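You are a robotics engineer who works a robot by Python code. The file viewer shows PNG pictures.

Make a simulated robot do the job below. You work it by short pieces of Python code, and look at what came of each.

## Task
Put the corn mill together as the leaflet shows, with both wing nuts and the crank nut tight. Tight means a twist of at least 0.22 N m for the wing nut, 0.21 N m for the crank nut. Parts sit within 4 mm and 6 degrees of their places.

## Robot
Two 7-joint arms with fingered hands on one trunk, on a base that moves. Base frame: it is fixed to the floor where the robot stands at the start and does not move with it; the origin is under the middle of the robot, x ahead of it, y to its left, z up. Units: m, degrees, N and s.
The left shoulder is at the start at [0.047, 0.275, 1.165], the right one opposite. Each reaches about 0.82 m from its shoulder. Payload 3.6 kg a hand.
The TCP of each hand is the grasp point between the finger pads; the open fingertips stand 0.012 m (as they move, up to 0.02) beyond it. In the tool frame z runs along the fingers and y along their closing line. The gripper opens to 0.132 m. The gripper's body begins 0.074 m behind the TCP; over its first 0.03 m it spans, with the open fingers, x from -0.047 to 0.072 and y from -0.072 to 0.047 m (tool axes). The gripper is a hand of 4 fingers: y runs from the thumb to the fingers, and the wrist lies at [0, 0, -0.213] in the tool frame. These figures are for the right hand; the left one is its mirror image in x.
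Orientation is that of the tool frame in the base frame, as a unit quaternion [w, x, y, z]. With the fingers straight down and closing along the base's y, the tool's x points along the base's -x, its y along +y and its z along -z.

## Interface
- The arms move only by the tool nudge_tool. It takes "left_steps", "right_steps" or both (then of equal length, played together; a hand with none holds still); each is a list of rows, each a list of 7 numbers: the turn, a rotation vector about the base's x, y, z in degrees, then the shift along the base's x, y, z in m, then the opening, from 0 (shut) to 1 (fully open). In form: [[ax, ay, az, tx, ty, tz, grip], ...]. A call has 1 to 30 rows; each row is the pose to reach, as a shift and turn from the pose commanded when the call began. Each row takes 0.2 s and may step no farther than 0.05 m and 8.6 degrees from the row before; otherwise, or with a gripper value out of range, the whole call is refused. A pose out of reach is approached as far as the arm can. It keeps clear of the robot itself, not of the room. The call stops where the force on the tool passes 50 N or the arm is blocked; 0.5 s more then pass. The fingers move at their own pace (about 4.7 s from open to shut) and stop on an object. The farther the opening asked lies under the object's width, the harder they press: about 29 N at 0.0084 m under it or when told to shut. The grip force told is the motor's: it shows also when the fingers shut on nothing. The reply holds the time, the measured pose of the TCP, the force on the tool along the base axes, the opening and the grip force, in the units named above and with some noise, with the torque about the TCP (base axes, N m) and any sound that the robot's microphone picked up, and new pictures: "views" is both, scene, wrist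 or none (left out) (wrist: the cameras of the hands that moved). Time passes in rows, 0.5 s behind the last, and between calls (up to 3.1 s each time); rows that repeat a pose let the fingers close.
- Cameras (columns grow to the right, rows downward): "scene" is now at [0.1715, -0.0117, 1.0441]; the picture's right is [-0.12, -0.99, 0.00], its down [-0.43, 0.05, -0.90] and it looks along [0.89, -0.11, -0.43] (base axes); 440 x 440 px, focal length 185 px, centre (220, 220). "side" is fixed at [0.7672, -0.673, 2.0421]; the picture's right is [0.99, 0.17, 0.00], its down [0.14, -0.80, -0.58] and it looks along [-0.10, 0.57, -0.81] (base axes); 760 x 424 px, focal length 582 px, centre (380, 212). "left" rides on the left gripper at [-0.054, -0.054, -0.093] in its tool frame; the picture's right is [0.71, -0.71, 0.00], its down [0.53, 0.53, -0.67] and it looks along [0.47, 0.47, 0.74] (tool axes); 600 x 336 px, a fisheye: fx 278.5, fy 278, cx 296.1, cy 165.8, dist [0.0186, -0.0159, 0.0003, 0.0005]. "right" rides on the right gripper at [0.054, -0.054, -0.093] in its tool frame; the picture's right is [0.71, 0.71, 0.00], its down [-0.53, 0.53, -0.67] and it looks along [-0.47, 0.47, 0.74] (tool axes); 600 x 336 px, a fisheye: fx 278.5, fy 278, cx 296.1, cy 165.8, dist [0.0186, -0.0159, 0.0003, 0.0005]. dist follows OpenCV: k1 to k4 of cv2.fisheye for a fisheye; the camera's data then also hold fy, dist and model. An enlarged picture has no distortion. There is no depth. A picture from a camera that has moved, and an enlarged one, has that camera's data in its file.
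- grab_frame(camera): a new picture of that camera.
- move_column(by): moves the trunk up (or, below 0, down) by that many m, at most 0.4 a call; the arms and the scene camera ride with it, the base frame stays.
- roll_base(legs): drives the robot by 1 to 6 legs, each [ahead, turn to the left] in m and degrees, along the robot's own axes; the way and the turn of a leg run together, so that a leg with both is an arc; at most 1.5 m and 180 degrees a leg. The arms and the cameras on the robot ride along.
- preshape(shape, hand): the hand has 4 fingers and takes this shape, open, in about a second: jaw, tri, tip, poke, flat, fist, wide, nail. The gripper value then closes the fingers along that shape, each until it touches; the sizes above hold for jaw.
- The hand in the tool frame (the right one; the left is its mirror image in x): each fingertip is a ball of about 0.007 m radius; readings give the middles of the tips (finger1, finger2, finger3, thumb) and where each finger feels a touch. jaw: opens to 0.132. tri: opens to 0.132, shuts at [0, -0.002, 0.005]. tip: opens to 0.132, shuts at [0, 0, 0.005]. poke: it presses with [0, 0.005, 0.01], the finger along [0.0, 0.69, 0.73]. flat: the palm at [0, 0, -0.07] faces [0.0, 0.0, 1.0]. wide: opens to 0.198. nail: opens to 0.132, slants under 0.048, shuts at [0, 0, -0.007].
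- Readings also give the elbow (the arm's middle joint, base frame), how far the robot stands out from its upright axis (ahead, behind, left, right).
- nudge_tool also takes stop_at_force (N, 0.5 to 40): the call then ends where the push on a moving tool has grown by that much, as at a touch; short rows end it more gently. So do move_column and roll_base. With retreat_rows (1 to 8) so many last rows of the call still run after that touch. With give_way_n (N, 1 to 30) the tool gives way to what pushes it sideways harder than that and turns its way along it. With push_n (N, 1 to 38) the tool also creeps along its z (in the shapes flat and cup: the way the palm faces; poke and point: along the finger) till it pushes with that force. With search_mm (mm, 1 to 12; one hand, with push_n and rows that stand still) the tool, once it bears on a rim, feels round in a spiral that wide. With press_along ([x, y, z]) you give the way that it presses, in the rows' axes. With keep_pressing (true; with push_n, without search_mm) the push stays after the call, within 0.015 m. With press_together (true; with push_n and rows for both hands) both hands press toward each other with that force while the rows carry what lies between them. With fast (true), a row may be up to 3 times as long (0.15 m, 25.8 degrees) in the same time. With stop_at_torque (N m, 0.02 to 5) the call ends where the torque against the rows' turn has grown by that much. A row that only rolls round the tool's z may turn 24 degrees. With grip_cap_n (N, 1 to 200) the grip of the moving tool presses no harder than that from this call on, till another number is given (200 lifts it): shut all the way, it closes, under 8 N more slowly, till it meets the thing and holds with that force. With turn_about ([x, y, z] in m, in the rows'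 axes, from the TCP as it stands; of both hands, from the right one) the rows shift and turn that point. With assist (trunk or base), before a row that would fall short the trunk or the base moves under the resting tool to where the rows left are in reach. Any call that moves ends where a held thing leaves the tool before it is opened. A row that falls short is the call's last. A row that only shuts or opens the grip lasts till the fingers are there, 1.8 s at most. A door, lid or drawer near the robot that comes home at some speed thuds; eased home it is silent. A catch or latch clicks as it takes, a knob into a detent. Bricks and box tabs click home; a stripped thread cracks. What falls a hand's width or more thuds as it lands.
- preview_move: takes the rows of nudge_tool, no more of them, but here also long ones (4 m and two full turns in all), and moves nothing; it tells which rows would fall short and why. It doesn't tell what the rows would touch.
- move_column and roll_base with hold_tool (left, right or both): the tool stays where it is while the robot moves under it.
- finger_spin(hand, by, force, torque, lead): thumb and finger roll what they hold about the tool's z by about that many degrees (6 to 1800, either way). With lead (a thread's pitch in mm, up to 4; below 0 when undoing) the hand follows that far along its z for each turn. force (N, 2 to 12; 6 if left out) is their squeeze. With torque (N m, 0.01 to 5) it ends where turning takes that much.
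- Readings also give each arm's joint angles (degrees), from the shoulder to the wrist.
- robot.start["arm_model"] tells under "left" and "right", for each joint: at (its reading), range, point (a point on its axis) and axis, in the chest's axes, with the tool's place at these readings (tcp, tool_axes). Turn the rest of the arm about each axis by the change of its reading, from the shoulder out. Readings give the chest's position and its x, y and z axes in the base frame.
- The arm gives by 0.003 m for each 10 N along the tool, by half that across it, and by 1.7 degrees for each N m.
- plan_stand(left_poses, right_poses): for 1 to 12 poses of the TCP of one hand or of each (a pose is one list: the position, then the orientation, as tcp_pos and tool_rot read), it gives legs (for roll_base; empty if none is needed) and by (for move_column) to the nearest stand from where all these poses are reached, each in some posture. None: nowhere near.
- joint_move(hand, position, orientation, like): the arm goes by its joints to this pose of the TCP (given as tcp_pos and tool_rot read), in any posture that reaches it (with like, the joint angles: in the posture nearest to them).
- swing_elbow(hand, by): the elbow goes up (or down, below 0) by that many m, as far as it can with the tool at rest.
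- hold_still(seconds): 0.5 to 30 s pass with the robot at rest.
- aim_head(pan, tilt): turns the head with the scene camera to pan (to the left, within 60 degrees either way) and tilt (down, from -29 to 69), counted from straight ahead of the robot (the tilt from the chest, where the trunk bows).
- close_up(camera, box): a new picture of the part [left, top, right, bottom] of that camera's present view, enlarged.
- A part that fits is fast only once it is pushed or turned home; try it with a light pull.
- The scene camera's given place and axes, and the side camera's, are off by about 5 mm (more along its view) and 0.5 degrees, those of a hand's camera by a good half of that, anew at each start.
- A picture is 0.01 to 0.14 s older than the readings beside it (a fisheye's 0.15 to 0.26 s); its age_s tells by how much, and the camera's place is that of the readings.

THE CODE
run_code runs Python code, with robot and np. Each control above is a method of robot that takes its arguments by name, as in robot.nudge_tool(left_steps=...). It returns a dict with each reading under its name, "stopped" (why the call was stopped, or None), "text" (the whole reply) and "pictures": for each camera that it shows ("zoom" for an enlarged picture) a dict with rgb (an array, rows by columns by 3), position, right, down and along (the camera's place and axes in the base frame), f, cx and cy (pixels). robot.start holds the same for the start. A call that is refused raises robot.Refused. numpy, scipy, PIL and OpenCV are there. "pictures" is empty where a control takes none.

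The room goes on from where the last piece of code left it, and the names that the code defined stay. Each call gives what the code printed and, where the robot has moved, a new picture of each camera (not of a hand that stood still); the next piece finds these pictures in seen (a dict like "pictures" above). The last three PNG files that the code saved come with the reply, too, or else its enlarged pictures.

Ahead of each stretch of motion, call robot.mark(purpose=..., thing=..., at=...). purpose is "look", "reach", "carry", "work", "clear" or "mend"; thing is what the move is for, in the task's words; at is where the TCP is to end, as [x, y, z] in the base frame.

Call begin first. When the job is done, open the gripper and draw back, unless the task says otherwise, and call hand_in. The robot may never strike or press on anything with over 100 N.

Request:
begin()

```text
The code runs in /workdir/runs/start0.
t: 0.0
left_tcp_pos: [0.4502, 0.1773, 1.2093]
left_tool_rot: [-0.001, 0.0, 1.0, 0.0]
left_ft_force: [-0.5, -0.1, 0.4]
left_ft_torque: [-0.01, 0.01, -0.01]
left_width: 0.1321
left_gripper_force: 0.0
left_shape: jaw
left_fingertips: [[-0.0726, -0.0004, 0.0048], [0.0004, 0.0733, 0.0052], [0.0732, 0.0001, 0.0052], [0.0003, -0.0732, 0.0046]]
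left_joint angles: [107.0, 50.8, -58.9, 83.0, -69.2, 115.2, -27.1]
left_elbow: [0.3083, 0.3918, 1.2909]
right_tcp_pos: [0.3708, -0.1974, 1.1805]
right_tool_rot: [-0.001, 0.0, 1.0, 0.0]
right_ft_force: [0.4, 0.3, 0.1]
right_ft_torque: [0.03, 0.06, 0.0]
right_width: 0.1316
right_gripper_force: 0.0
right_shape: jaw
right_fingertips: [[0.0723, 0.0002, 0.0048], [-0.0004, 0.0723, 0.0049], [-0.0723, -0.0001, 0.0053], [-0.0003, -0.0729, 0.0053]]
right_joint angles: [103.5, 62.1, -56.3, 106.9, -60.5, 109.7, 165.7]
right_elbow: [0.2763, -0.4473, 1.2832]
trunk travel left (down, up): [-0.417, 0.259]
robot x, y, heading: [-0.0006, -0.0002, -0.2]
stands out: [0.531, 0.253, 0.464, 0.516]
chest position: [0.0081, 0.0001, 1.1389]
chest axes: [[0.9995, -0.0001, -0.0324], [0.0001, 1.0, 0.0], [0.0324, 0.0, 0.9995]]
head pan, tilt: [-7.1, 25.6]
at 0 s; pictures: scene, right, left, side
```

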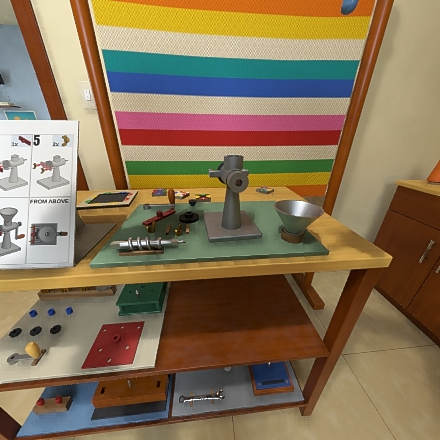

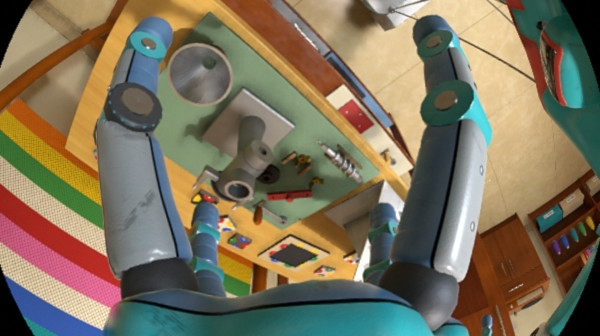

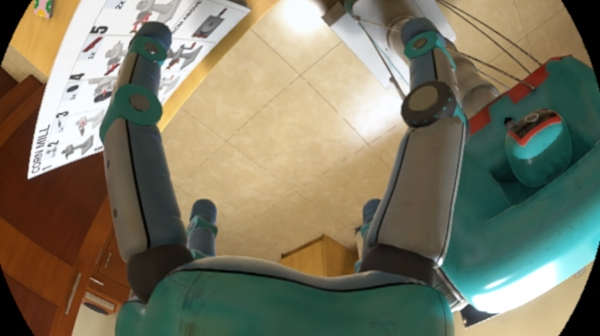

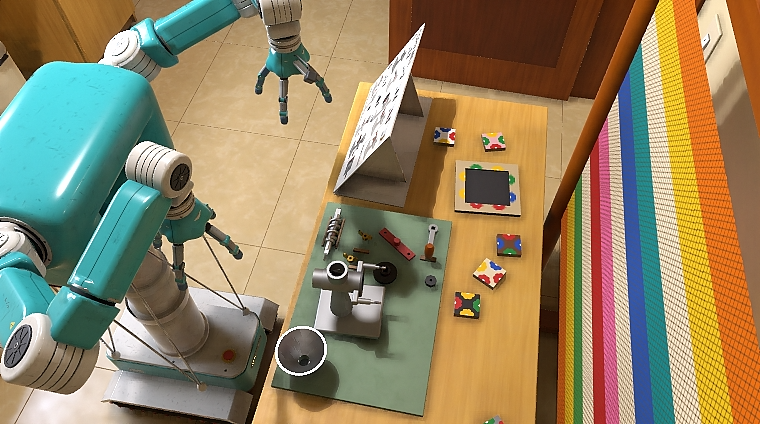

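```python
import json
print({k:(v if k not in('pictures','text') else None) for k,v in robot.start.items()})
r=robot.close_up(camera="side",box=[270,190,470,400])
r=robot.close_up(camera="scene",box=[90,150,220,280])
r=robot.close_up(camera="scene",box=[190,140,330,280])
```

```text
{'stopped': None, 'text': None, 't': 0.0, 'left_tcp_pos': [0.4502, 0.1773, 1.2093], 'left_tool_rot': [-0.001, 0.0, 1.0, 0.0], 'left_ft_force': [-0.5, -0.1, 0.4], 'left_ft_torque': [-0.01, 0.01, -0.01], 'left_width': 0.1321, 'left_gripper_force': 0.0, 'left_shape': 'jaw', 'left_fingertips': [[-0.0726, -0.0004, 0.0048], [0.0004, 0.0733, 0.0052], [0.0732, 0.0001, 0.0052], [0.0003, -0.0732, 0.0046]], 'left_joint angles': [107.0, 50.8, -58.9, 83.0, -69.2, 115.2, -27.1], 'left_elbow': [0.3083, 0.3918, 1.2909], 'right_tcp_pos': [0.3708, -0.1974, 1.1805], 'right_tool_rot': [-0.001, 0.0, 1.0, 0.0], 'right_ft_force': [0.4, 0.3, 0.1], 'right_ft_torque': [0.03, 0.06, 0.0], 'right_width': 0.1316, 'right_gripper_force': 0.0, 'right_shape': 'jaw', 'right_fingertips': [[0.0723, 0.0002, 0.0048], [-0.0004, 0.0723, 0.0049], [-0.0723, -0.0001, 0.0053], [-0.0003, -0.0729, 0.0053]], 'right_joint angles': [103.5, 62.1, -56.3, 106.9, -60.5, 109.7, 165.7], 'right_elbow': [0.2763, -0.4473, 1.2832], 'trunk travel left (down, up)': [-0.417, 0.259], 'robot x, y, heading': [-0.0006, -0.0002, -0.2], 'stands out': [0.531, 0.253, 0.464, 0.516], 'chest position': [0.0081, 0.0001, 1.1389], 'chest axes': [[0.9995, -0.0001, -0.0324], [0.0001, 1.0, 0.0], [0.0324, 0.0, 0.9995]], 'head pan, tilt': [-7.1, 25.6], 'pictures': None, 'arm_model': {'left': {'at': [106.95, 50.81, -58.9, 82.98, -69.24, 115.21, -27.07], 'range': [[-66.0, 170.0], [-23.0, 147.0], [-147.0, 147.0], [2.0, 144.0], [-164.0, 164.0], [-115.0, 115.0], [-172.0, 172.0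]], 'point': [[0.0189, 0.2146, 0.0015], [0.0381, 0.2749, 0.0263], [0.1126, 0.3177, 0.0634], [0.2953, 0.3923, 0.1614], [0.3539, 0.3344, 0.212], [0.4318, 0.1766, 0.298], [0.4336, 0.1766, 0.243]], 'axis': [[0.0003, -0.9553, -0.2955], [-0.2924, -0.2827, 0.9136], [-0.7961, -0.4573, -0.3963], [0.524, -0.1935, -0.8294], [-0.3976, 0.8056, -0.4392], [0.89, 0.455, 0.0288], [-0.0324, 0.0001, 0.9995]], 'slides': [False, False, False, False, False, False, False], 'tcp': [0.4387, 0.1766, 0.0852], 'tool_axes': [[-0.9995, 0.0, -0.0324], [0.0, 1.0, -0.0001], [0.0324, -0.0001, -0.9995]]}, 'right': {'at': [103.52, 62.12, -56.31, 106.94, -60.48, 109.74, 165.66], 'range': [[-66.0, 170.0], [-23.0, 147.0], [-147.0, 147.0], [2.0, 144.0], [-164.0, 164.0], [-115.0, 115.0], [-172.0, 172.0]], 'point': [[0.0189, -0.2146, 0.0015], [0.0384, -0.2753, 0.0252], [0.1028, -0.3339, 0.0596], [0.2659, -0.4483, 0.1536], [0.3093, -0.3752, 0.1997], [0.3527, -0.1966, 0.2673], [0.3545, -0.1966, 0.2124]], 'axis': [[-0.0003, -0.9553, 0.2955], [0.2346, -0.2873, -0.9287], [0.688, -0.6259, 0.3675], [-0.5762, -0.1632, 0.8009], [0.2216, 0.912, 0.3453], [-0.9685, 0.2472, -0.0312], [0.0322, 0.0002, -0.9995]], 'slides': [False, False, False, False, False, False, False], 'tcp': [0.3595, -0.1966, 0.0546], 'tool_axes': [[-0.9995, -0.0005, -0.0322], [-0.0005, 1.0, 0.0002], [0.0322, 0.0002, -0.9995]]}}}
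at 0 s; pictures: 002_zoom.png, 003_zoom.png, 004_zoom.png
```

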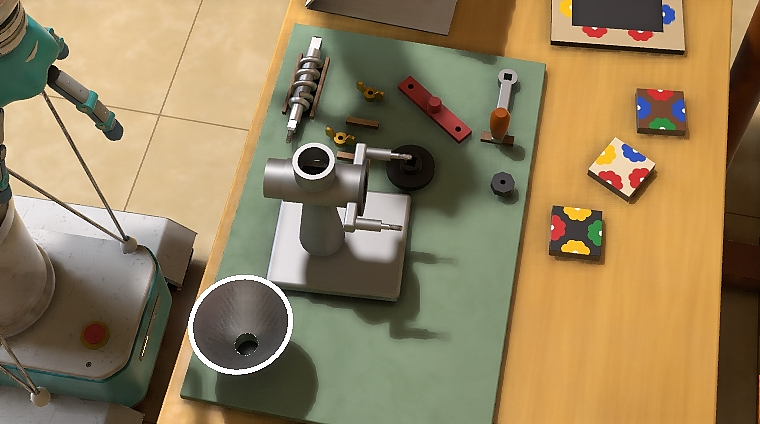

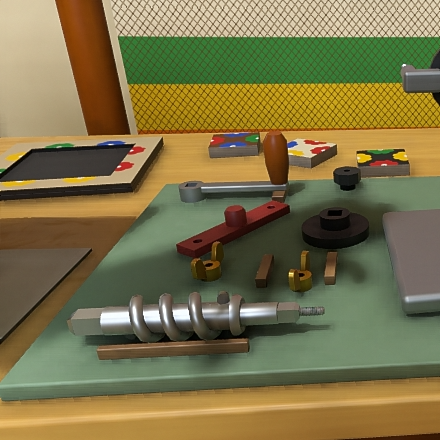

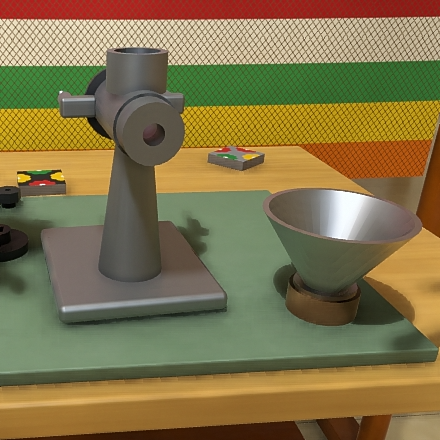

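```python
robot.mark(purpose="look",thing="leaflet",at=[0.3708,-0.1974,1.1805])
r=robot.aim_head(pan=25,tilt=15)
p=r['pictures']['scene']; print({k:v for k,v in p.items() if k!='rgb'})
```

```text
{'position': array([0.1647, 0.041 , 1.062 ]), 'right': array([ 4.239e-01, -9.057e-01, -4.000e-04]), 'down': array([-0.2359, -0.11  , -0.9655]), 'along': array([ 0.8744,  0.4094, -0.2603]), 'f': 184.7, 'cx': 220.0, 'cy': 220.0, 'age_s': 0.044}
at 1 s; pictures: scene, side
```

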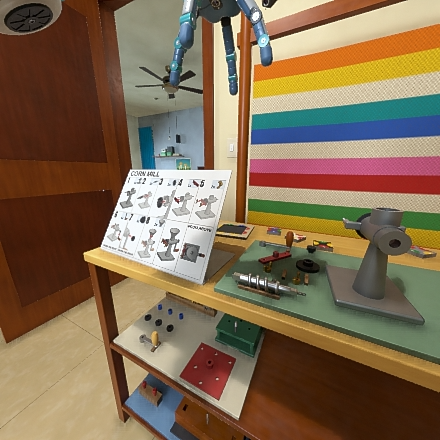

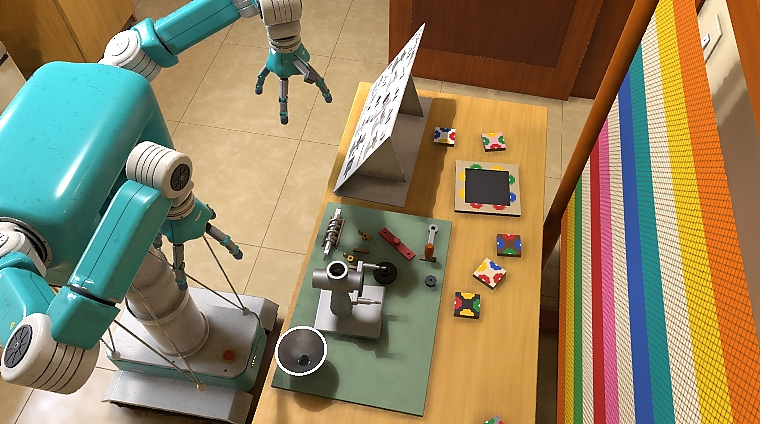

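```python
from PIL import Image
import cv2
def zoom(cam,box,name=None,scale=1):
    r=robot.close_up(camera=cam,box=box)
    p=r['pictures']['zoom']
    if name:
        im=Image.fromarray(p['rgb'])
        if scale!=1: im=im.resize((int(im.width*scale),int(im.height*scale)),Image.LANCZOS)
        im.save(name)
    return p
z1=zoom("scene",[95,160,235,300],"l1.png",2)
z2=zoom("scene",[110,165,175,230],"l2.png",2)
z3=zoom("scene",[160,165,225,230],"l3.png",2)
```

```text
at 1 s; pictures: l1.png, l2.png, l3.png
```

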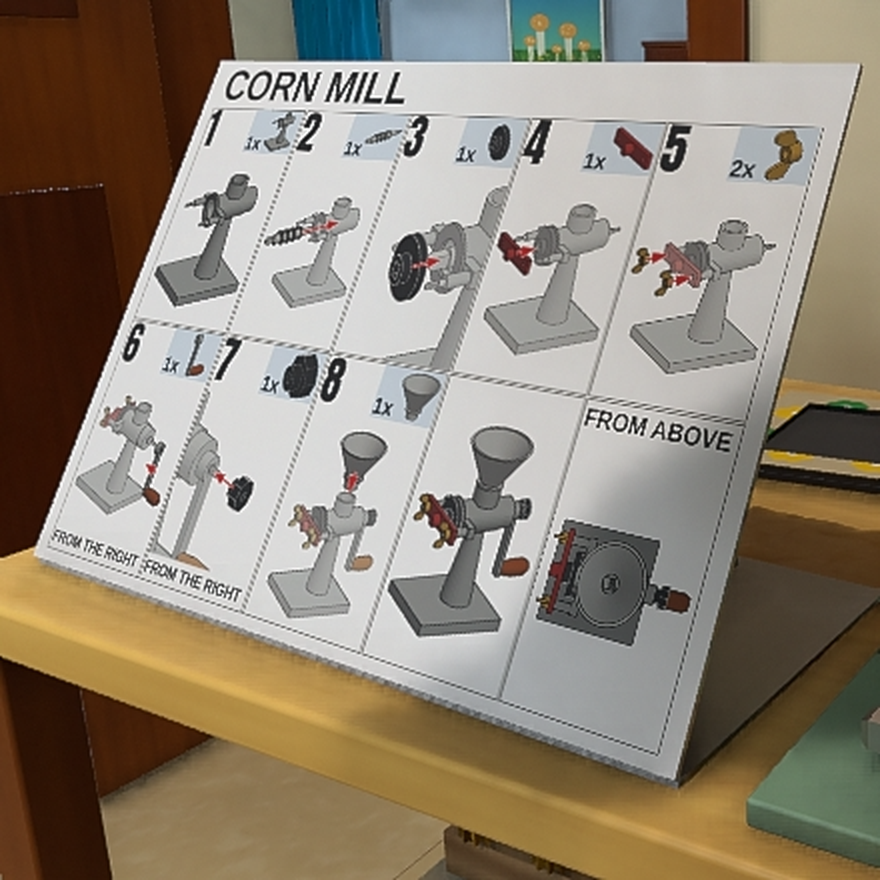

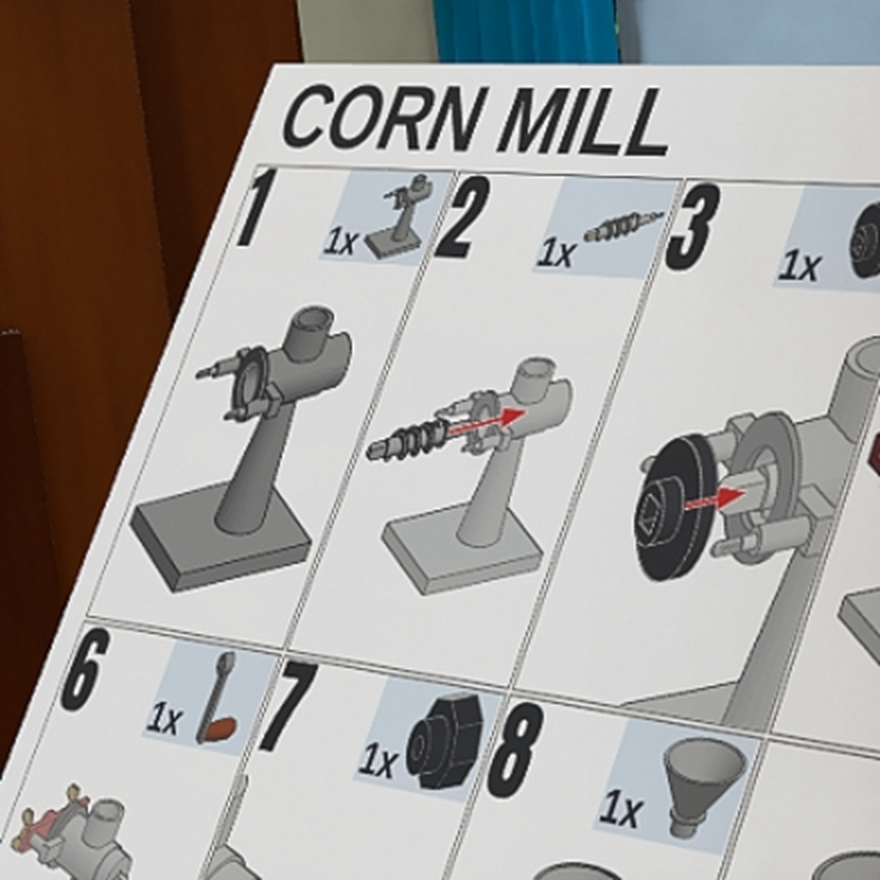

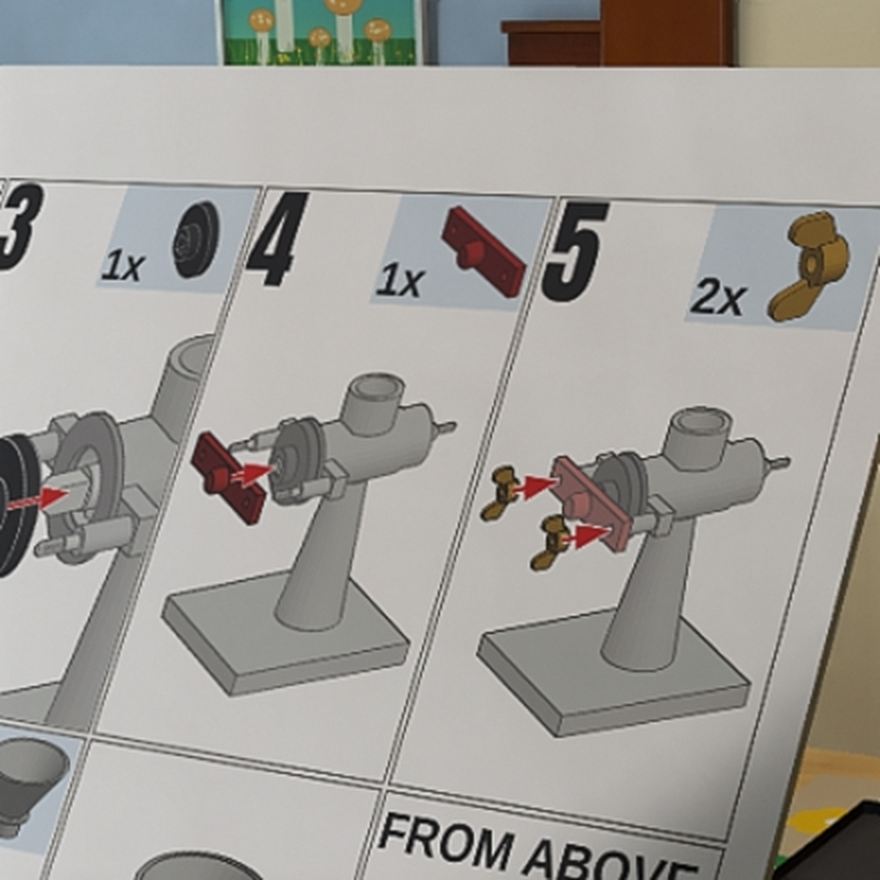

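```python
z1=zoom("scene",[100,205,150,255],"l1.png",2)
z2=zoom("scene",[135,215,185,265],"l2.png",2)
z3=zoom("scene",[174,235,210,271],"l3.png",2)
```

```text
at 1 s; pictures: l1.png, l2.png, l3.png
```

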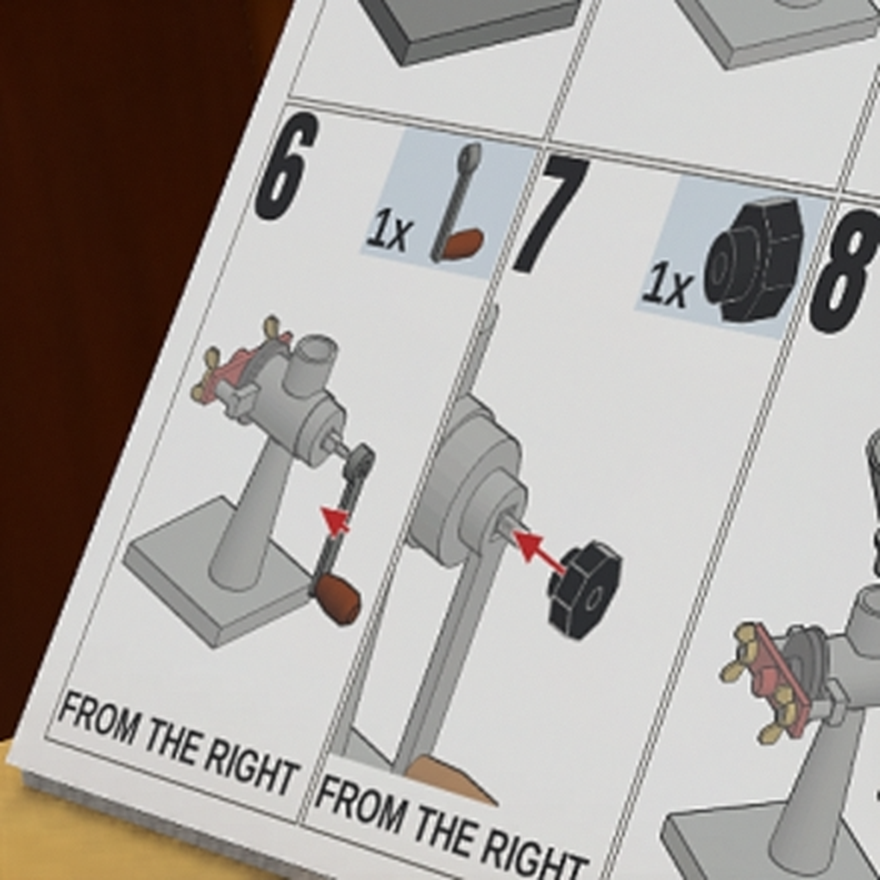

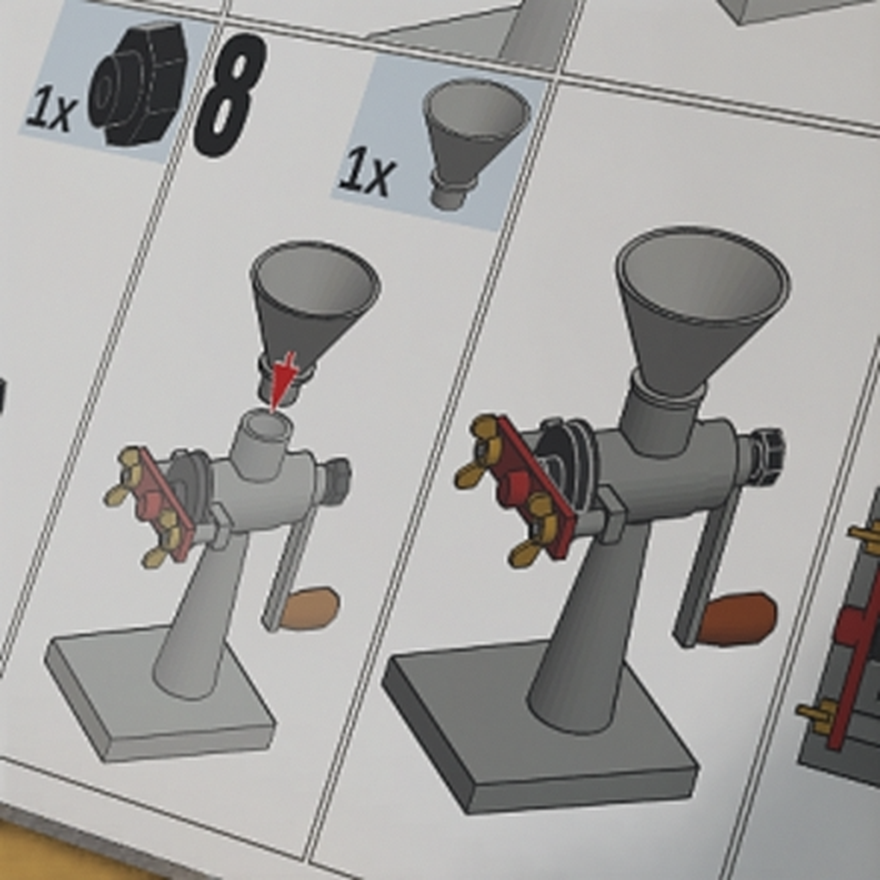

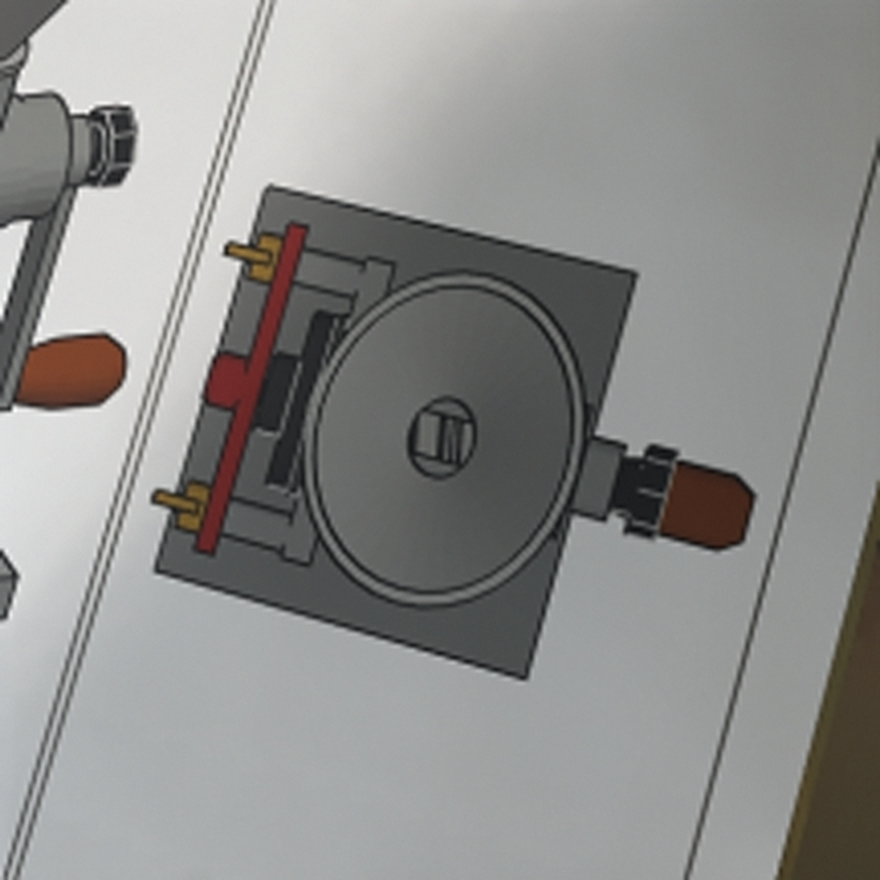

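```python
from scipy.spatial.transform import Rotation as Rot
np.set_printoptions(precision=4,suppress=True)
Z={}
def zz(key,cam,box,scale=2):
    p=zoom(cam,box,key+".png",scale); p=dict(p); p['scale']=scale; Z[key]=p
    return p
def info(p): return {k:v for k,v in p.items() if k!='rgb'}
zz('s_body','side',[295,250,422,321],2)
zz('s_parts','side',[305,200,432,271],2)
zz('s_parts2','side',[350,220,477,291],2)
print(info(Z['s_body'])); print(info(robot.start['pictures']['side'])); print(info(robot.start['pictures']['right']))
```

```text
{'position': array([ 0.7672, -0.673 ,  2.0421]), 'right': array([0.9861, 0.1663, 0.    ]), 'down': array([ 0.1354, -0.8033, -0.58  ]), 'along': array([-0.0964,  0.5719, -0.8147]), 'f': 3478.4, 'cx': 508.4, 'cy': -226.9, 'age_s': 0.125, 'scale': 2}
{'position': array([ 0.7672, -0.673 ,  2.0421]), 'right': array([0.9861, 0.1663, 0.    ]), 'down': array([ 0.1354, -0.8033, -0.58  ]), 'along': array([-0.0964,  0.5719, -0.8147]), 'f': 582.5, 'cx': 380.0, 'cy': 212.0, 'age_s': 0.093}
{'position': array([ 0.3154, -0.2505,  1.273 ]), 'right': array([-0.7068,  0.7074,  0.0015]), 'down': array([0.527 , 0.5251, 0.6683]), 'along': array([ 0.472 ,  0.4731, -0.7439]), 'f': 278.5, 'cx': 296.1, 'cy': 165.8, 'fy': 278.0, 'dist': array([ 0.0186, -0.0159,  0.0003,  0.0005]), 'model': 'fisheye', 'age_s': 0.228}
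at 1 s; pictures: s_body.png, s_parts.png, s_parts2.png
```

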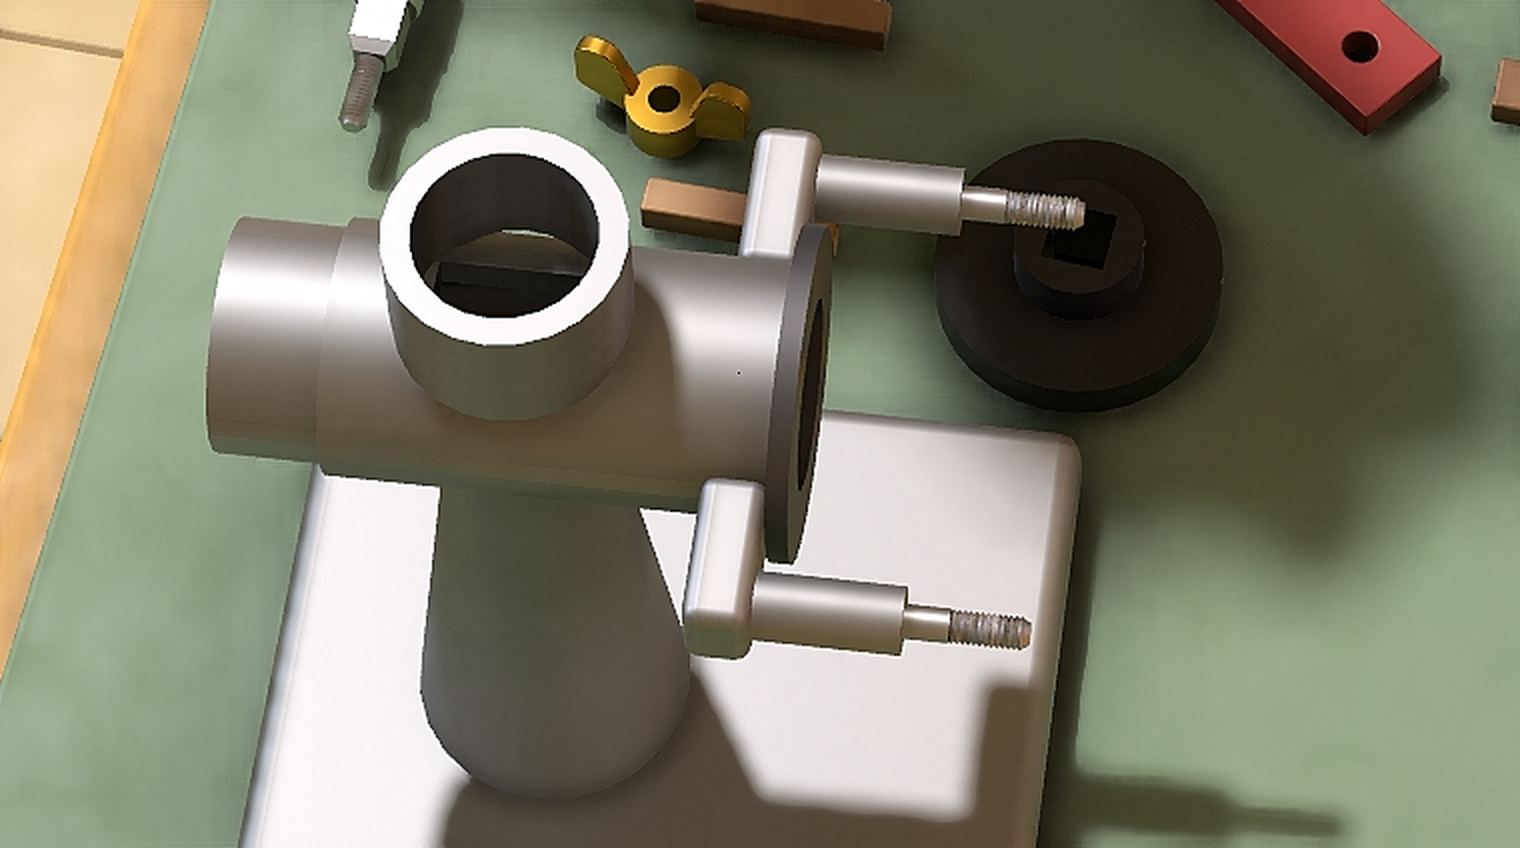

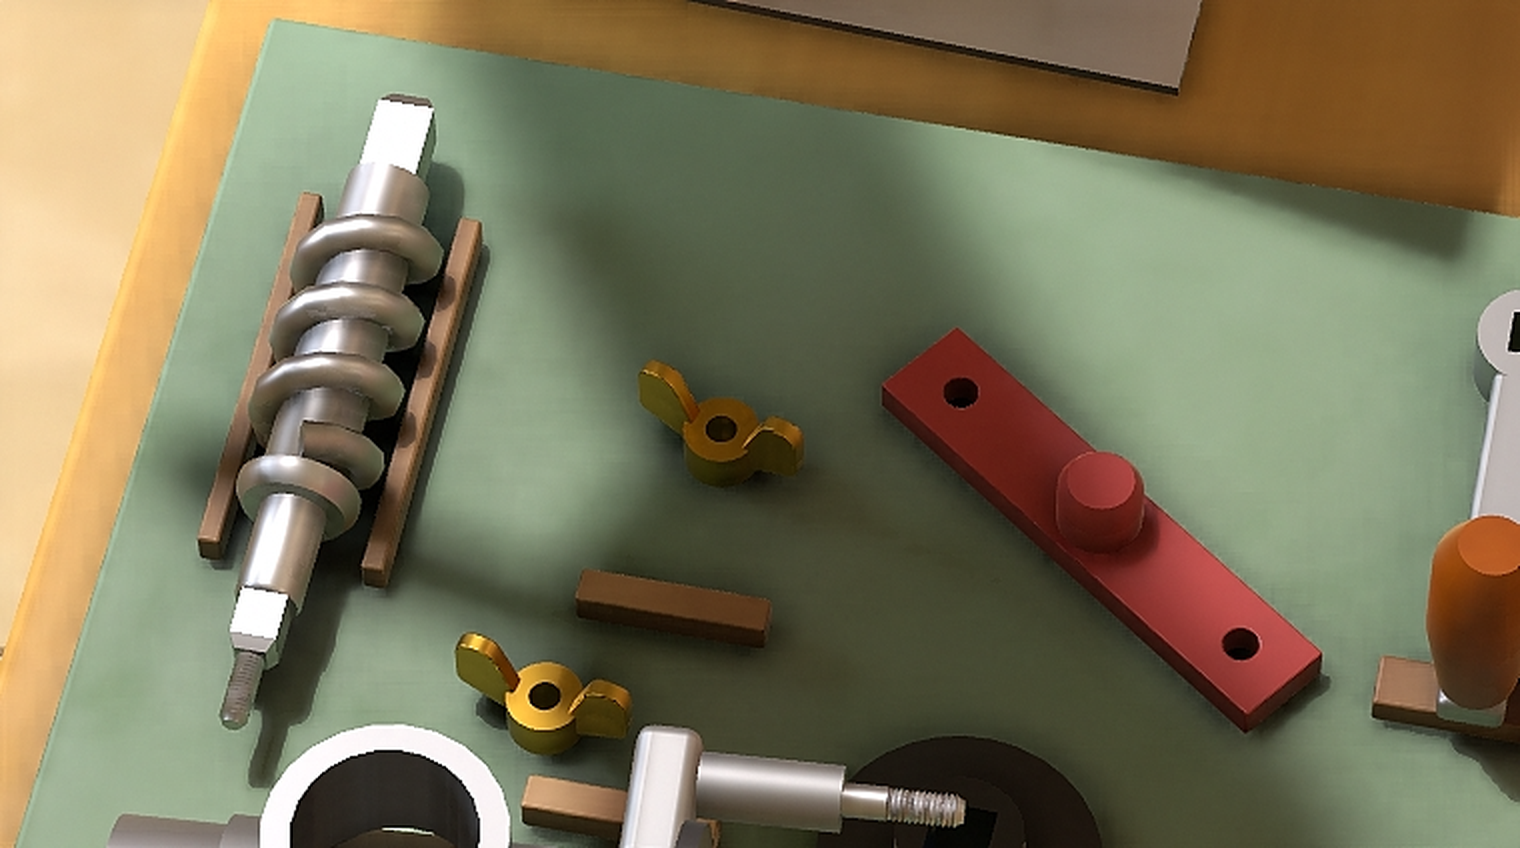

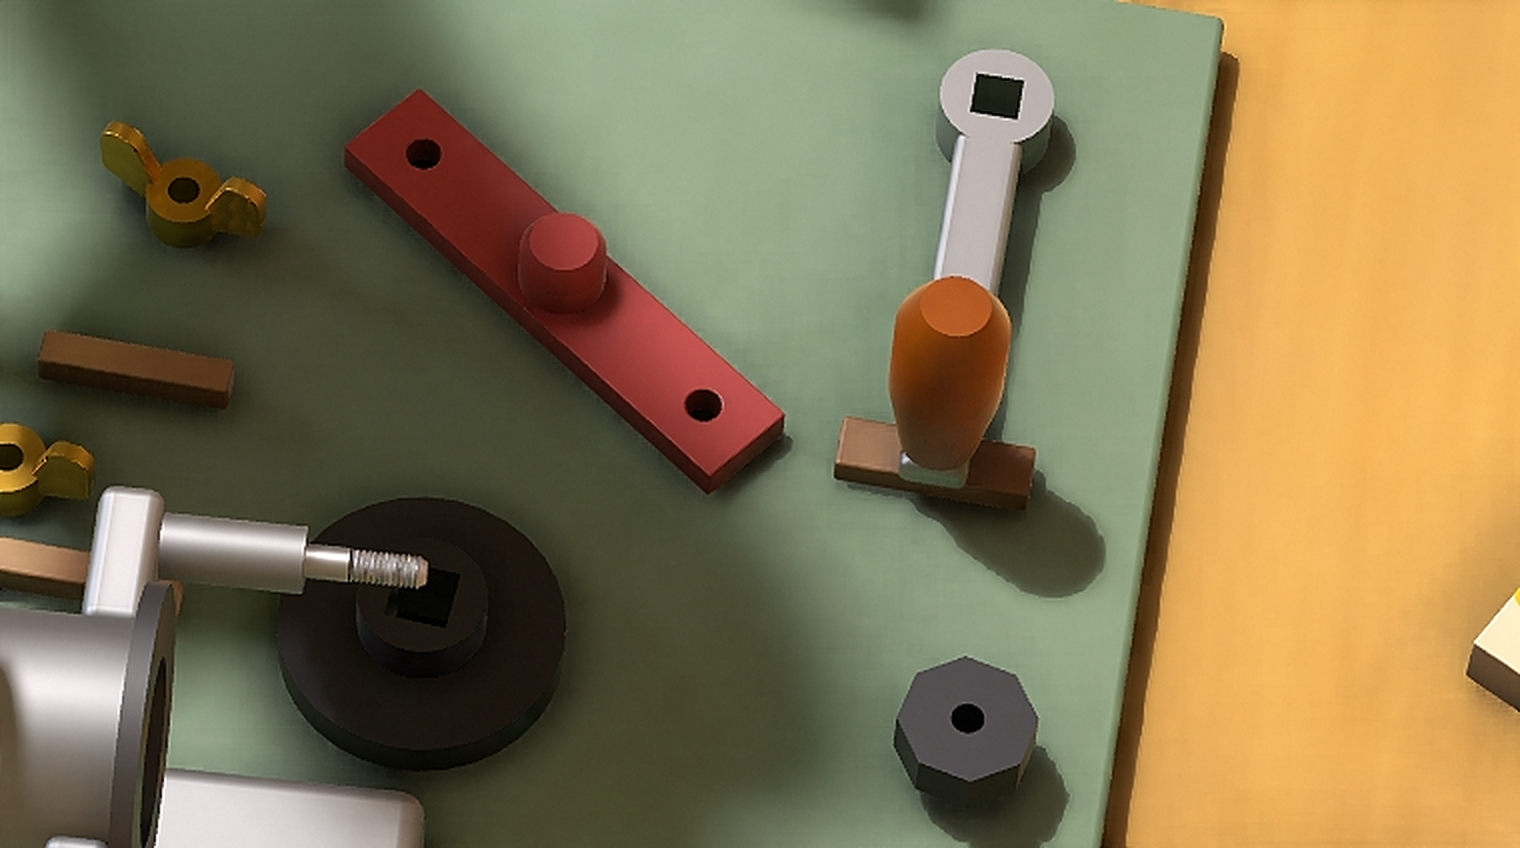

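```python
zz('c_body','scene',[338,190,418,270],2.5)
zz('c_parts','scene',[230,225,310,305],2.5)
zz('c_parts2','scene',[255,220,330,295],2.5)
print(info(Z['c_body']))
```

```text
{'position': array([0.1647, 0.041 , 1.062 ]), 'right': array([ 0.4239, -0.9057, -0.0004]), 'down': array([-0.2359, -0.11  , -0.9655]), 'along': array([ 0.8744,  0.4094, -0.2603]), 'f': 1015.8, 'cx': -649.0, 'cy': 165.0, 'age_s': 0.044, 'scale': 2.5}
at 1 s; pictures: c_body.png, c_parts.png, c_parts2.png
```

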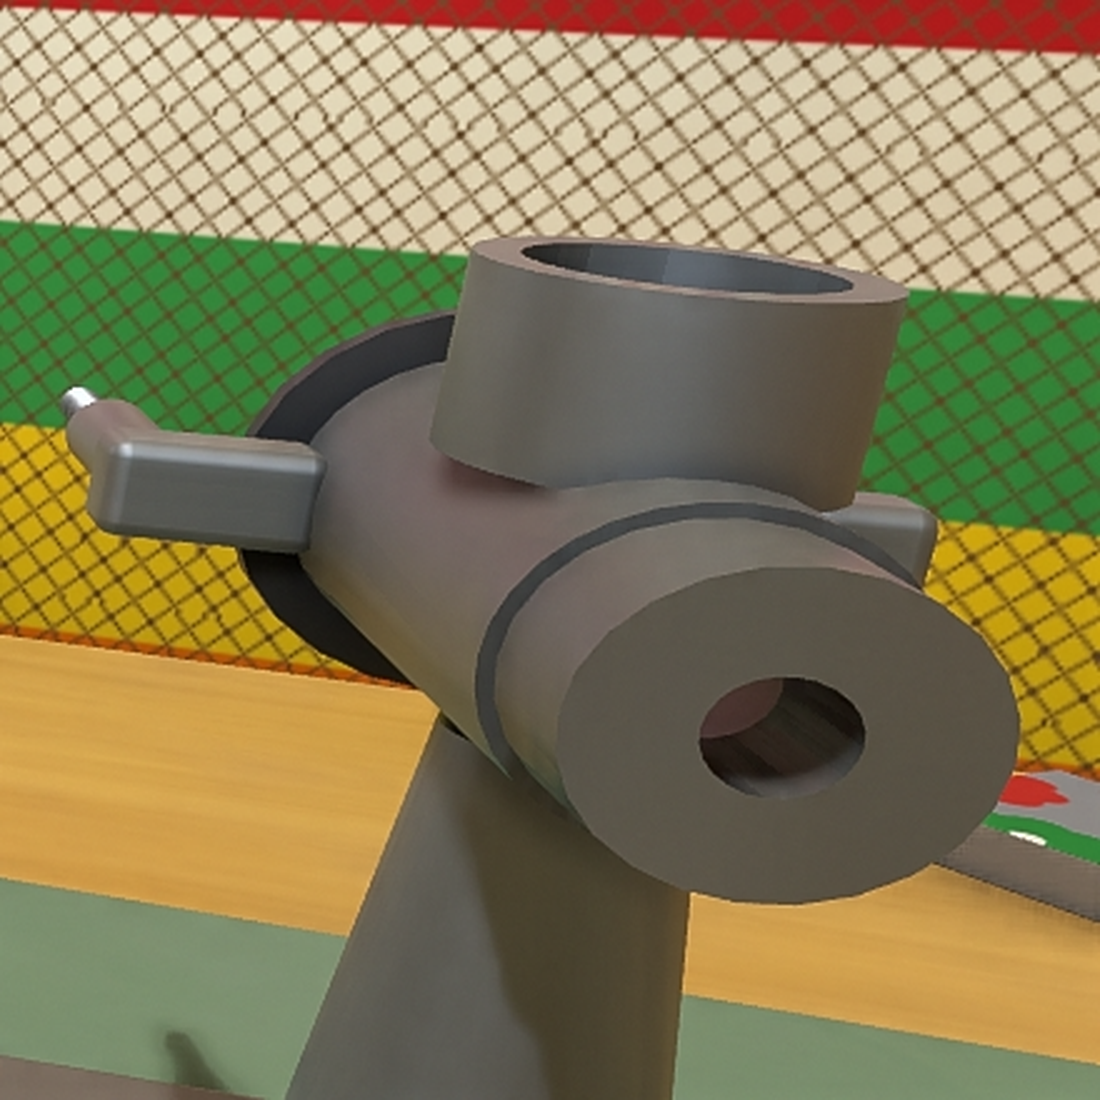

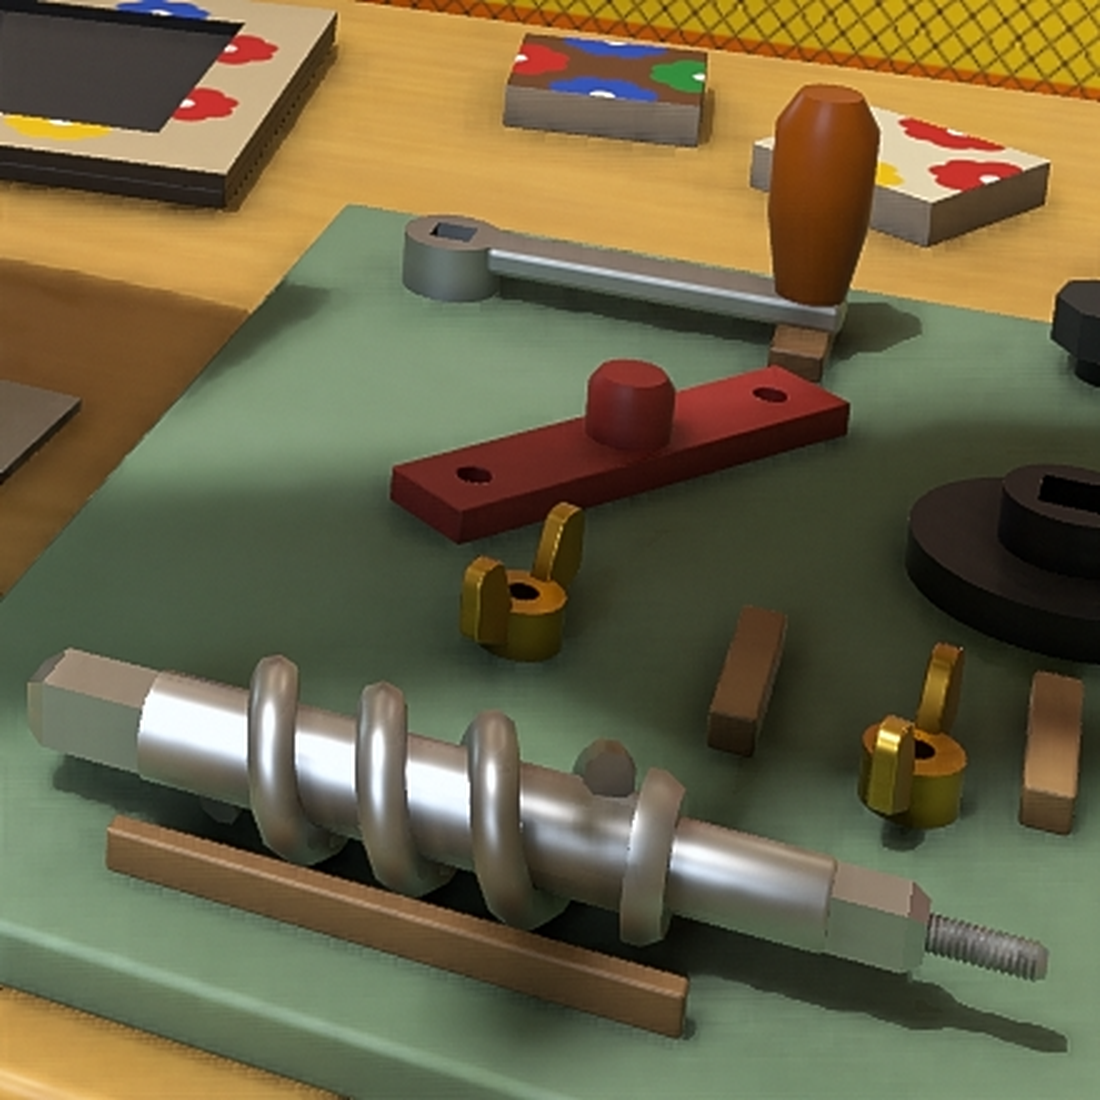

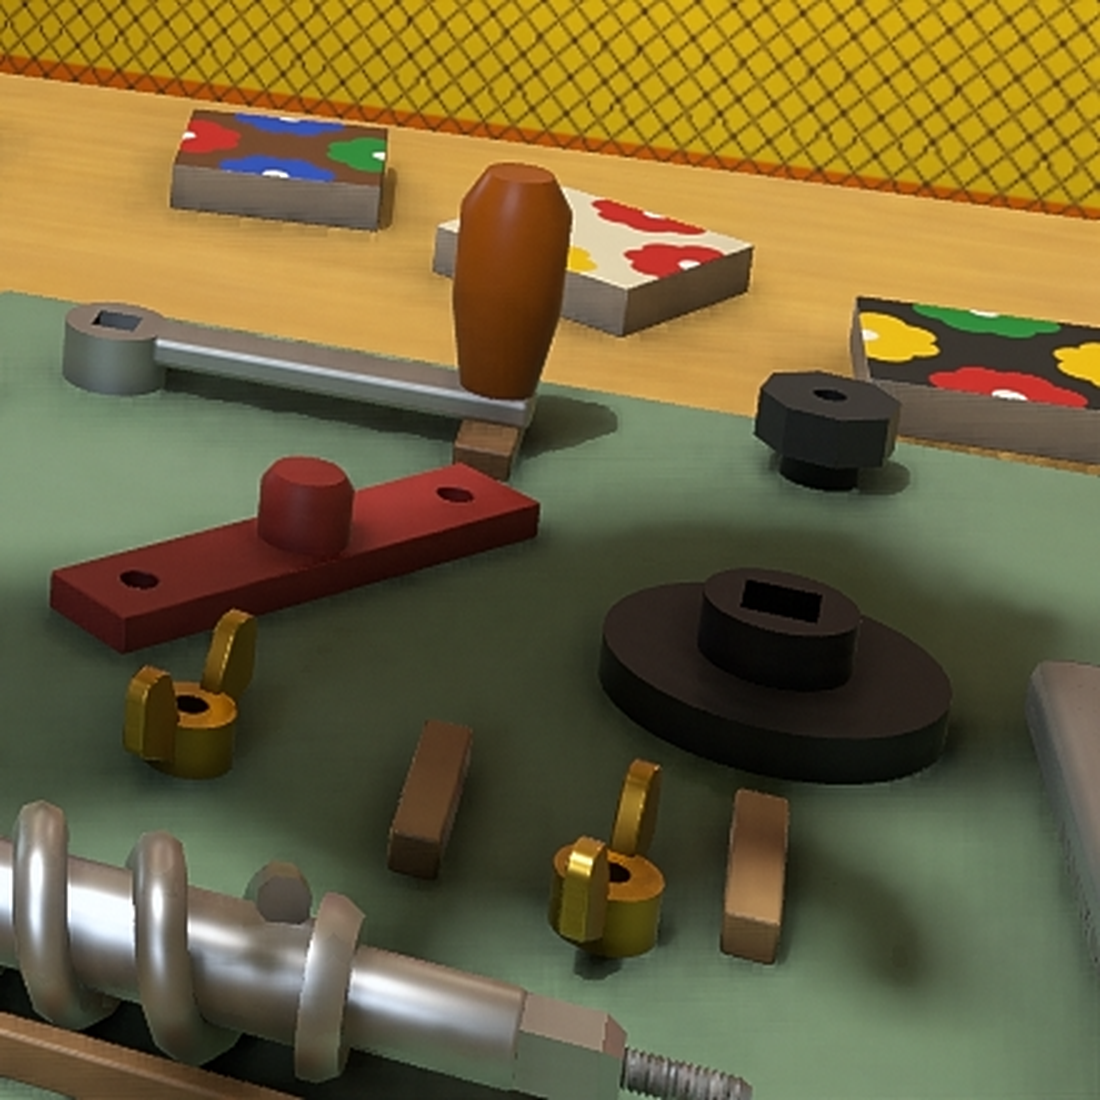

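```python
zz('r_body','right',[180,135,310,208],2.5)
zz('r_parts','right',[250,135,380,208],2.5)
zz('r_all','right',[140,30,420,235],2.5)
print(info(Z['r_body']))
```

```text
{'position': array([ 0.3156, -0.2503,  1.2727]), 'right': array([-0.7069,  0.7073,  0.0022]), 'down': array([0.5276, 0.5252, 0.6677]), 'along': array([ 0.4712,  0.4731, -0.7443]), 'f': 1210.8, 'cx': 538.8, 'cy': 273.0, 'age_s': 0.226, 'scale': 2.5}
at 1 s; pictures: r_body.png, r_parts.png, r_all.png
```

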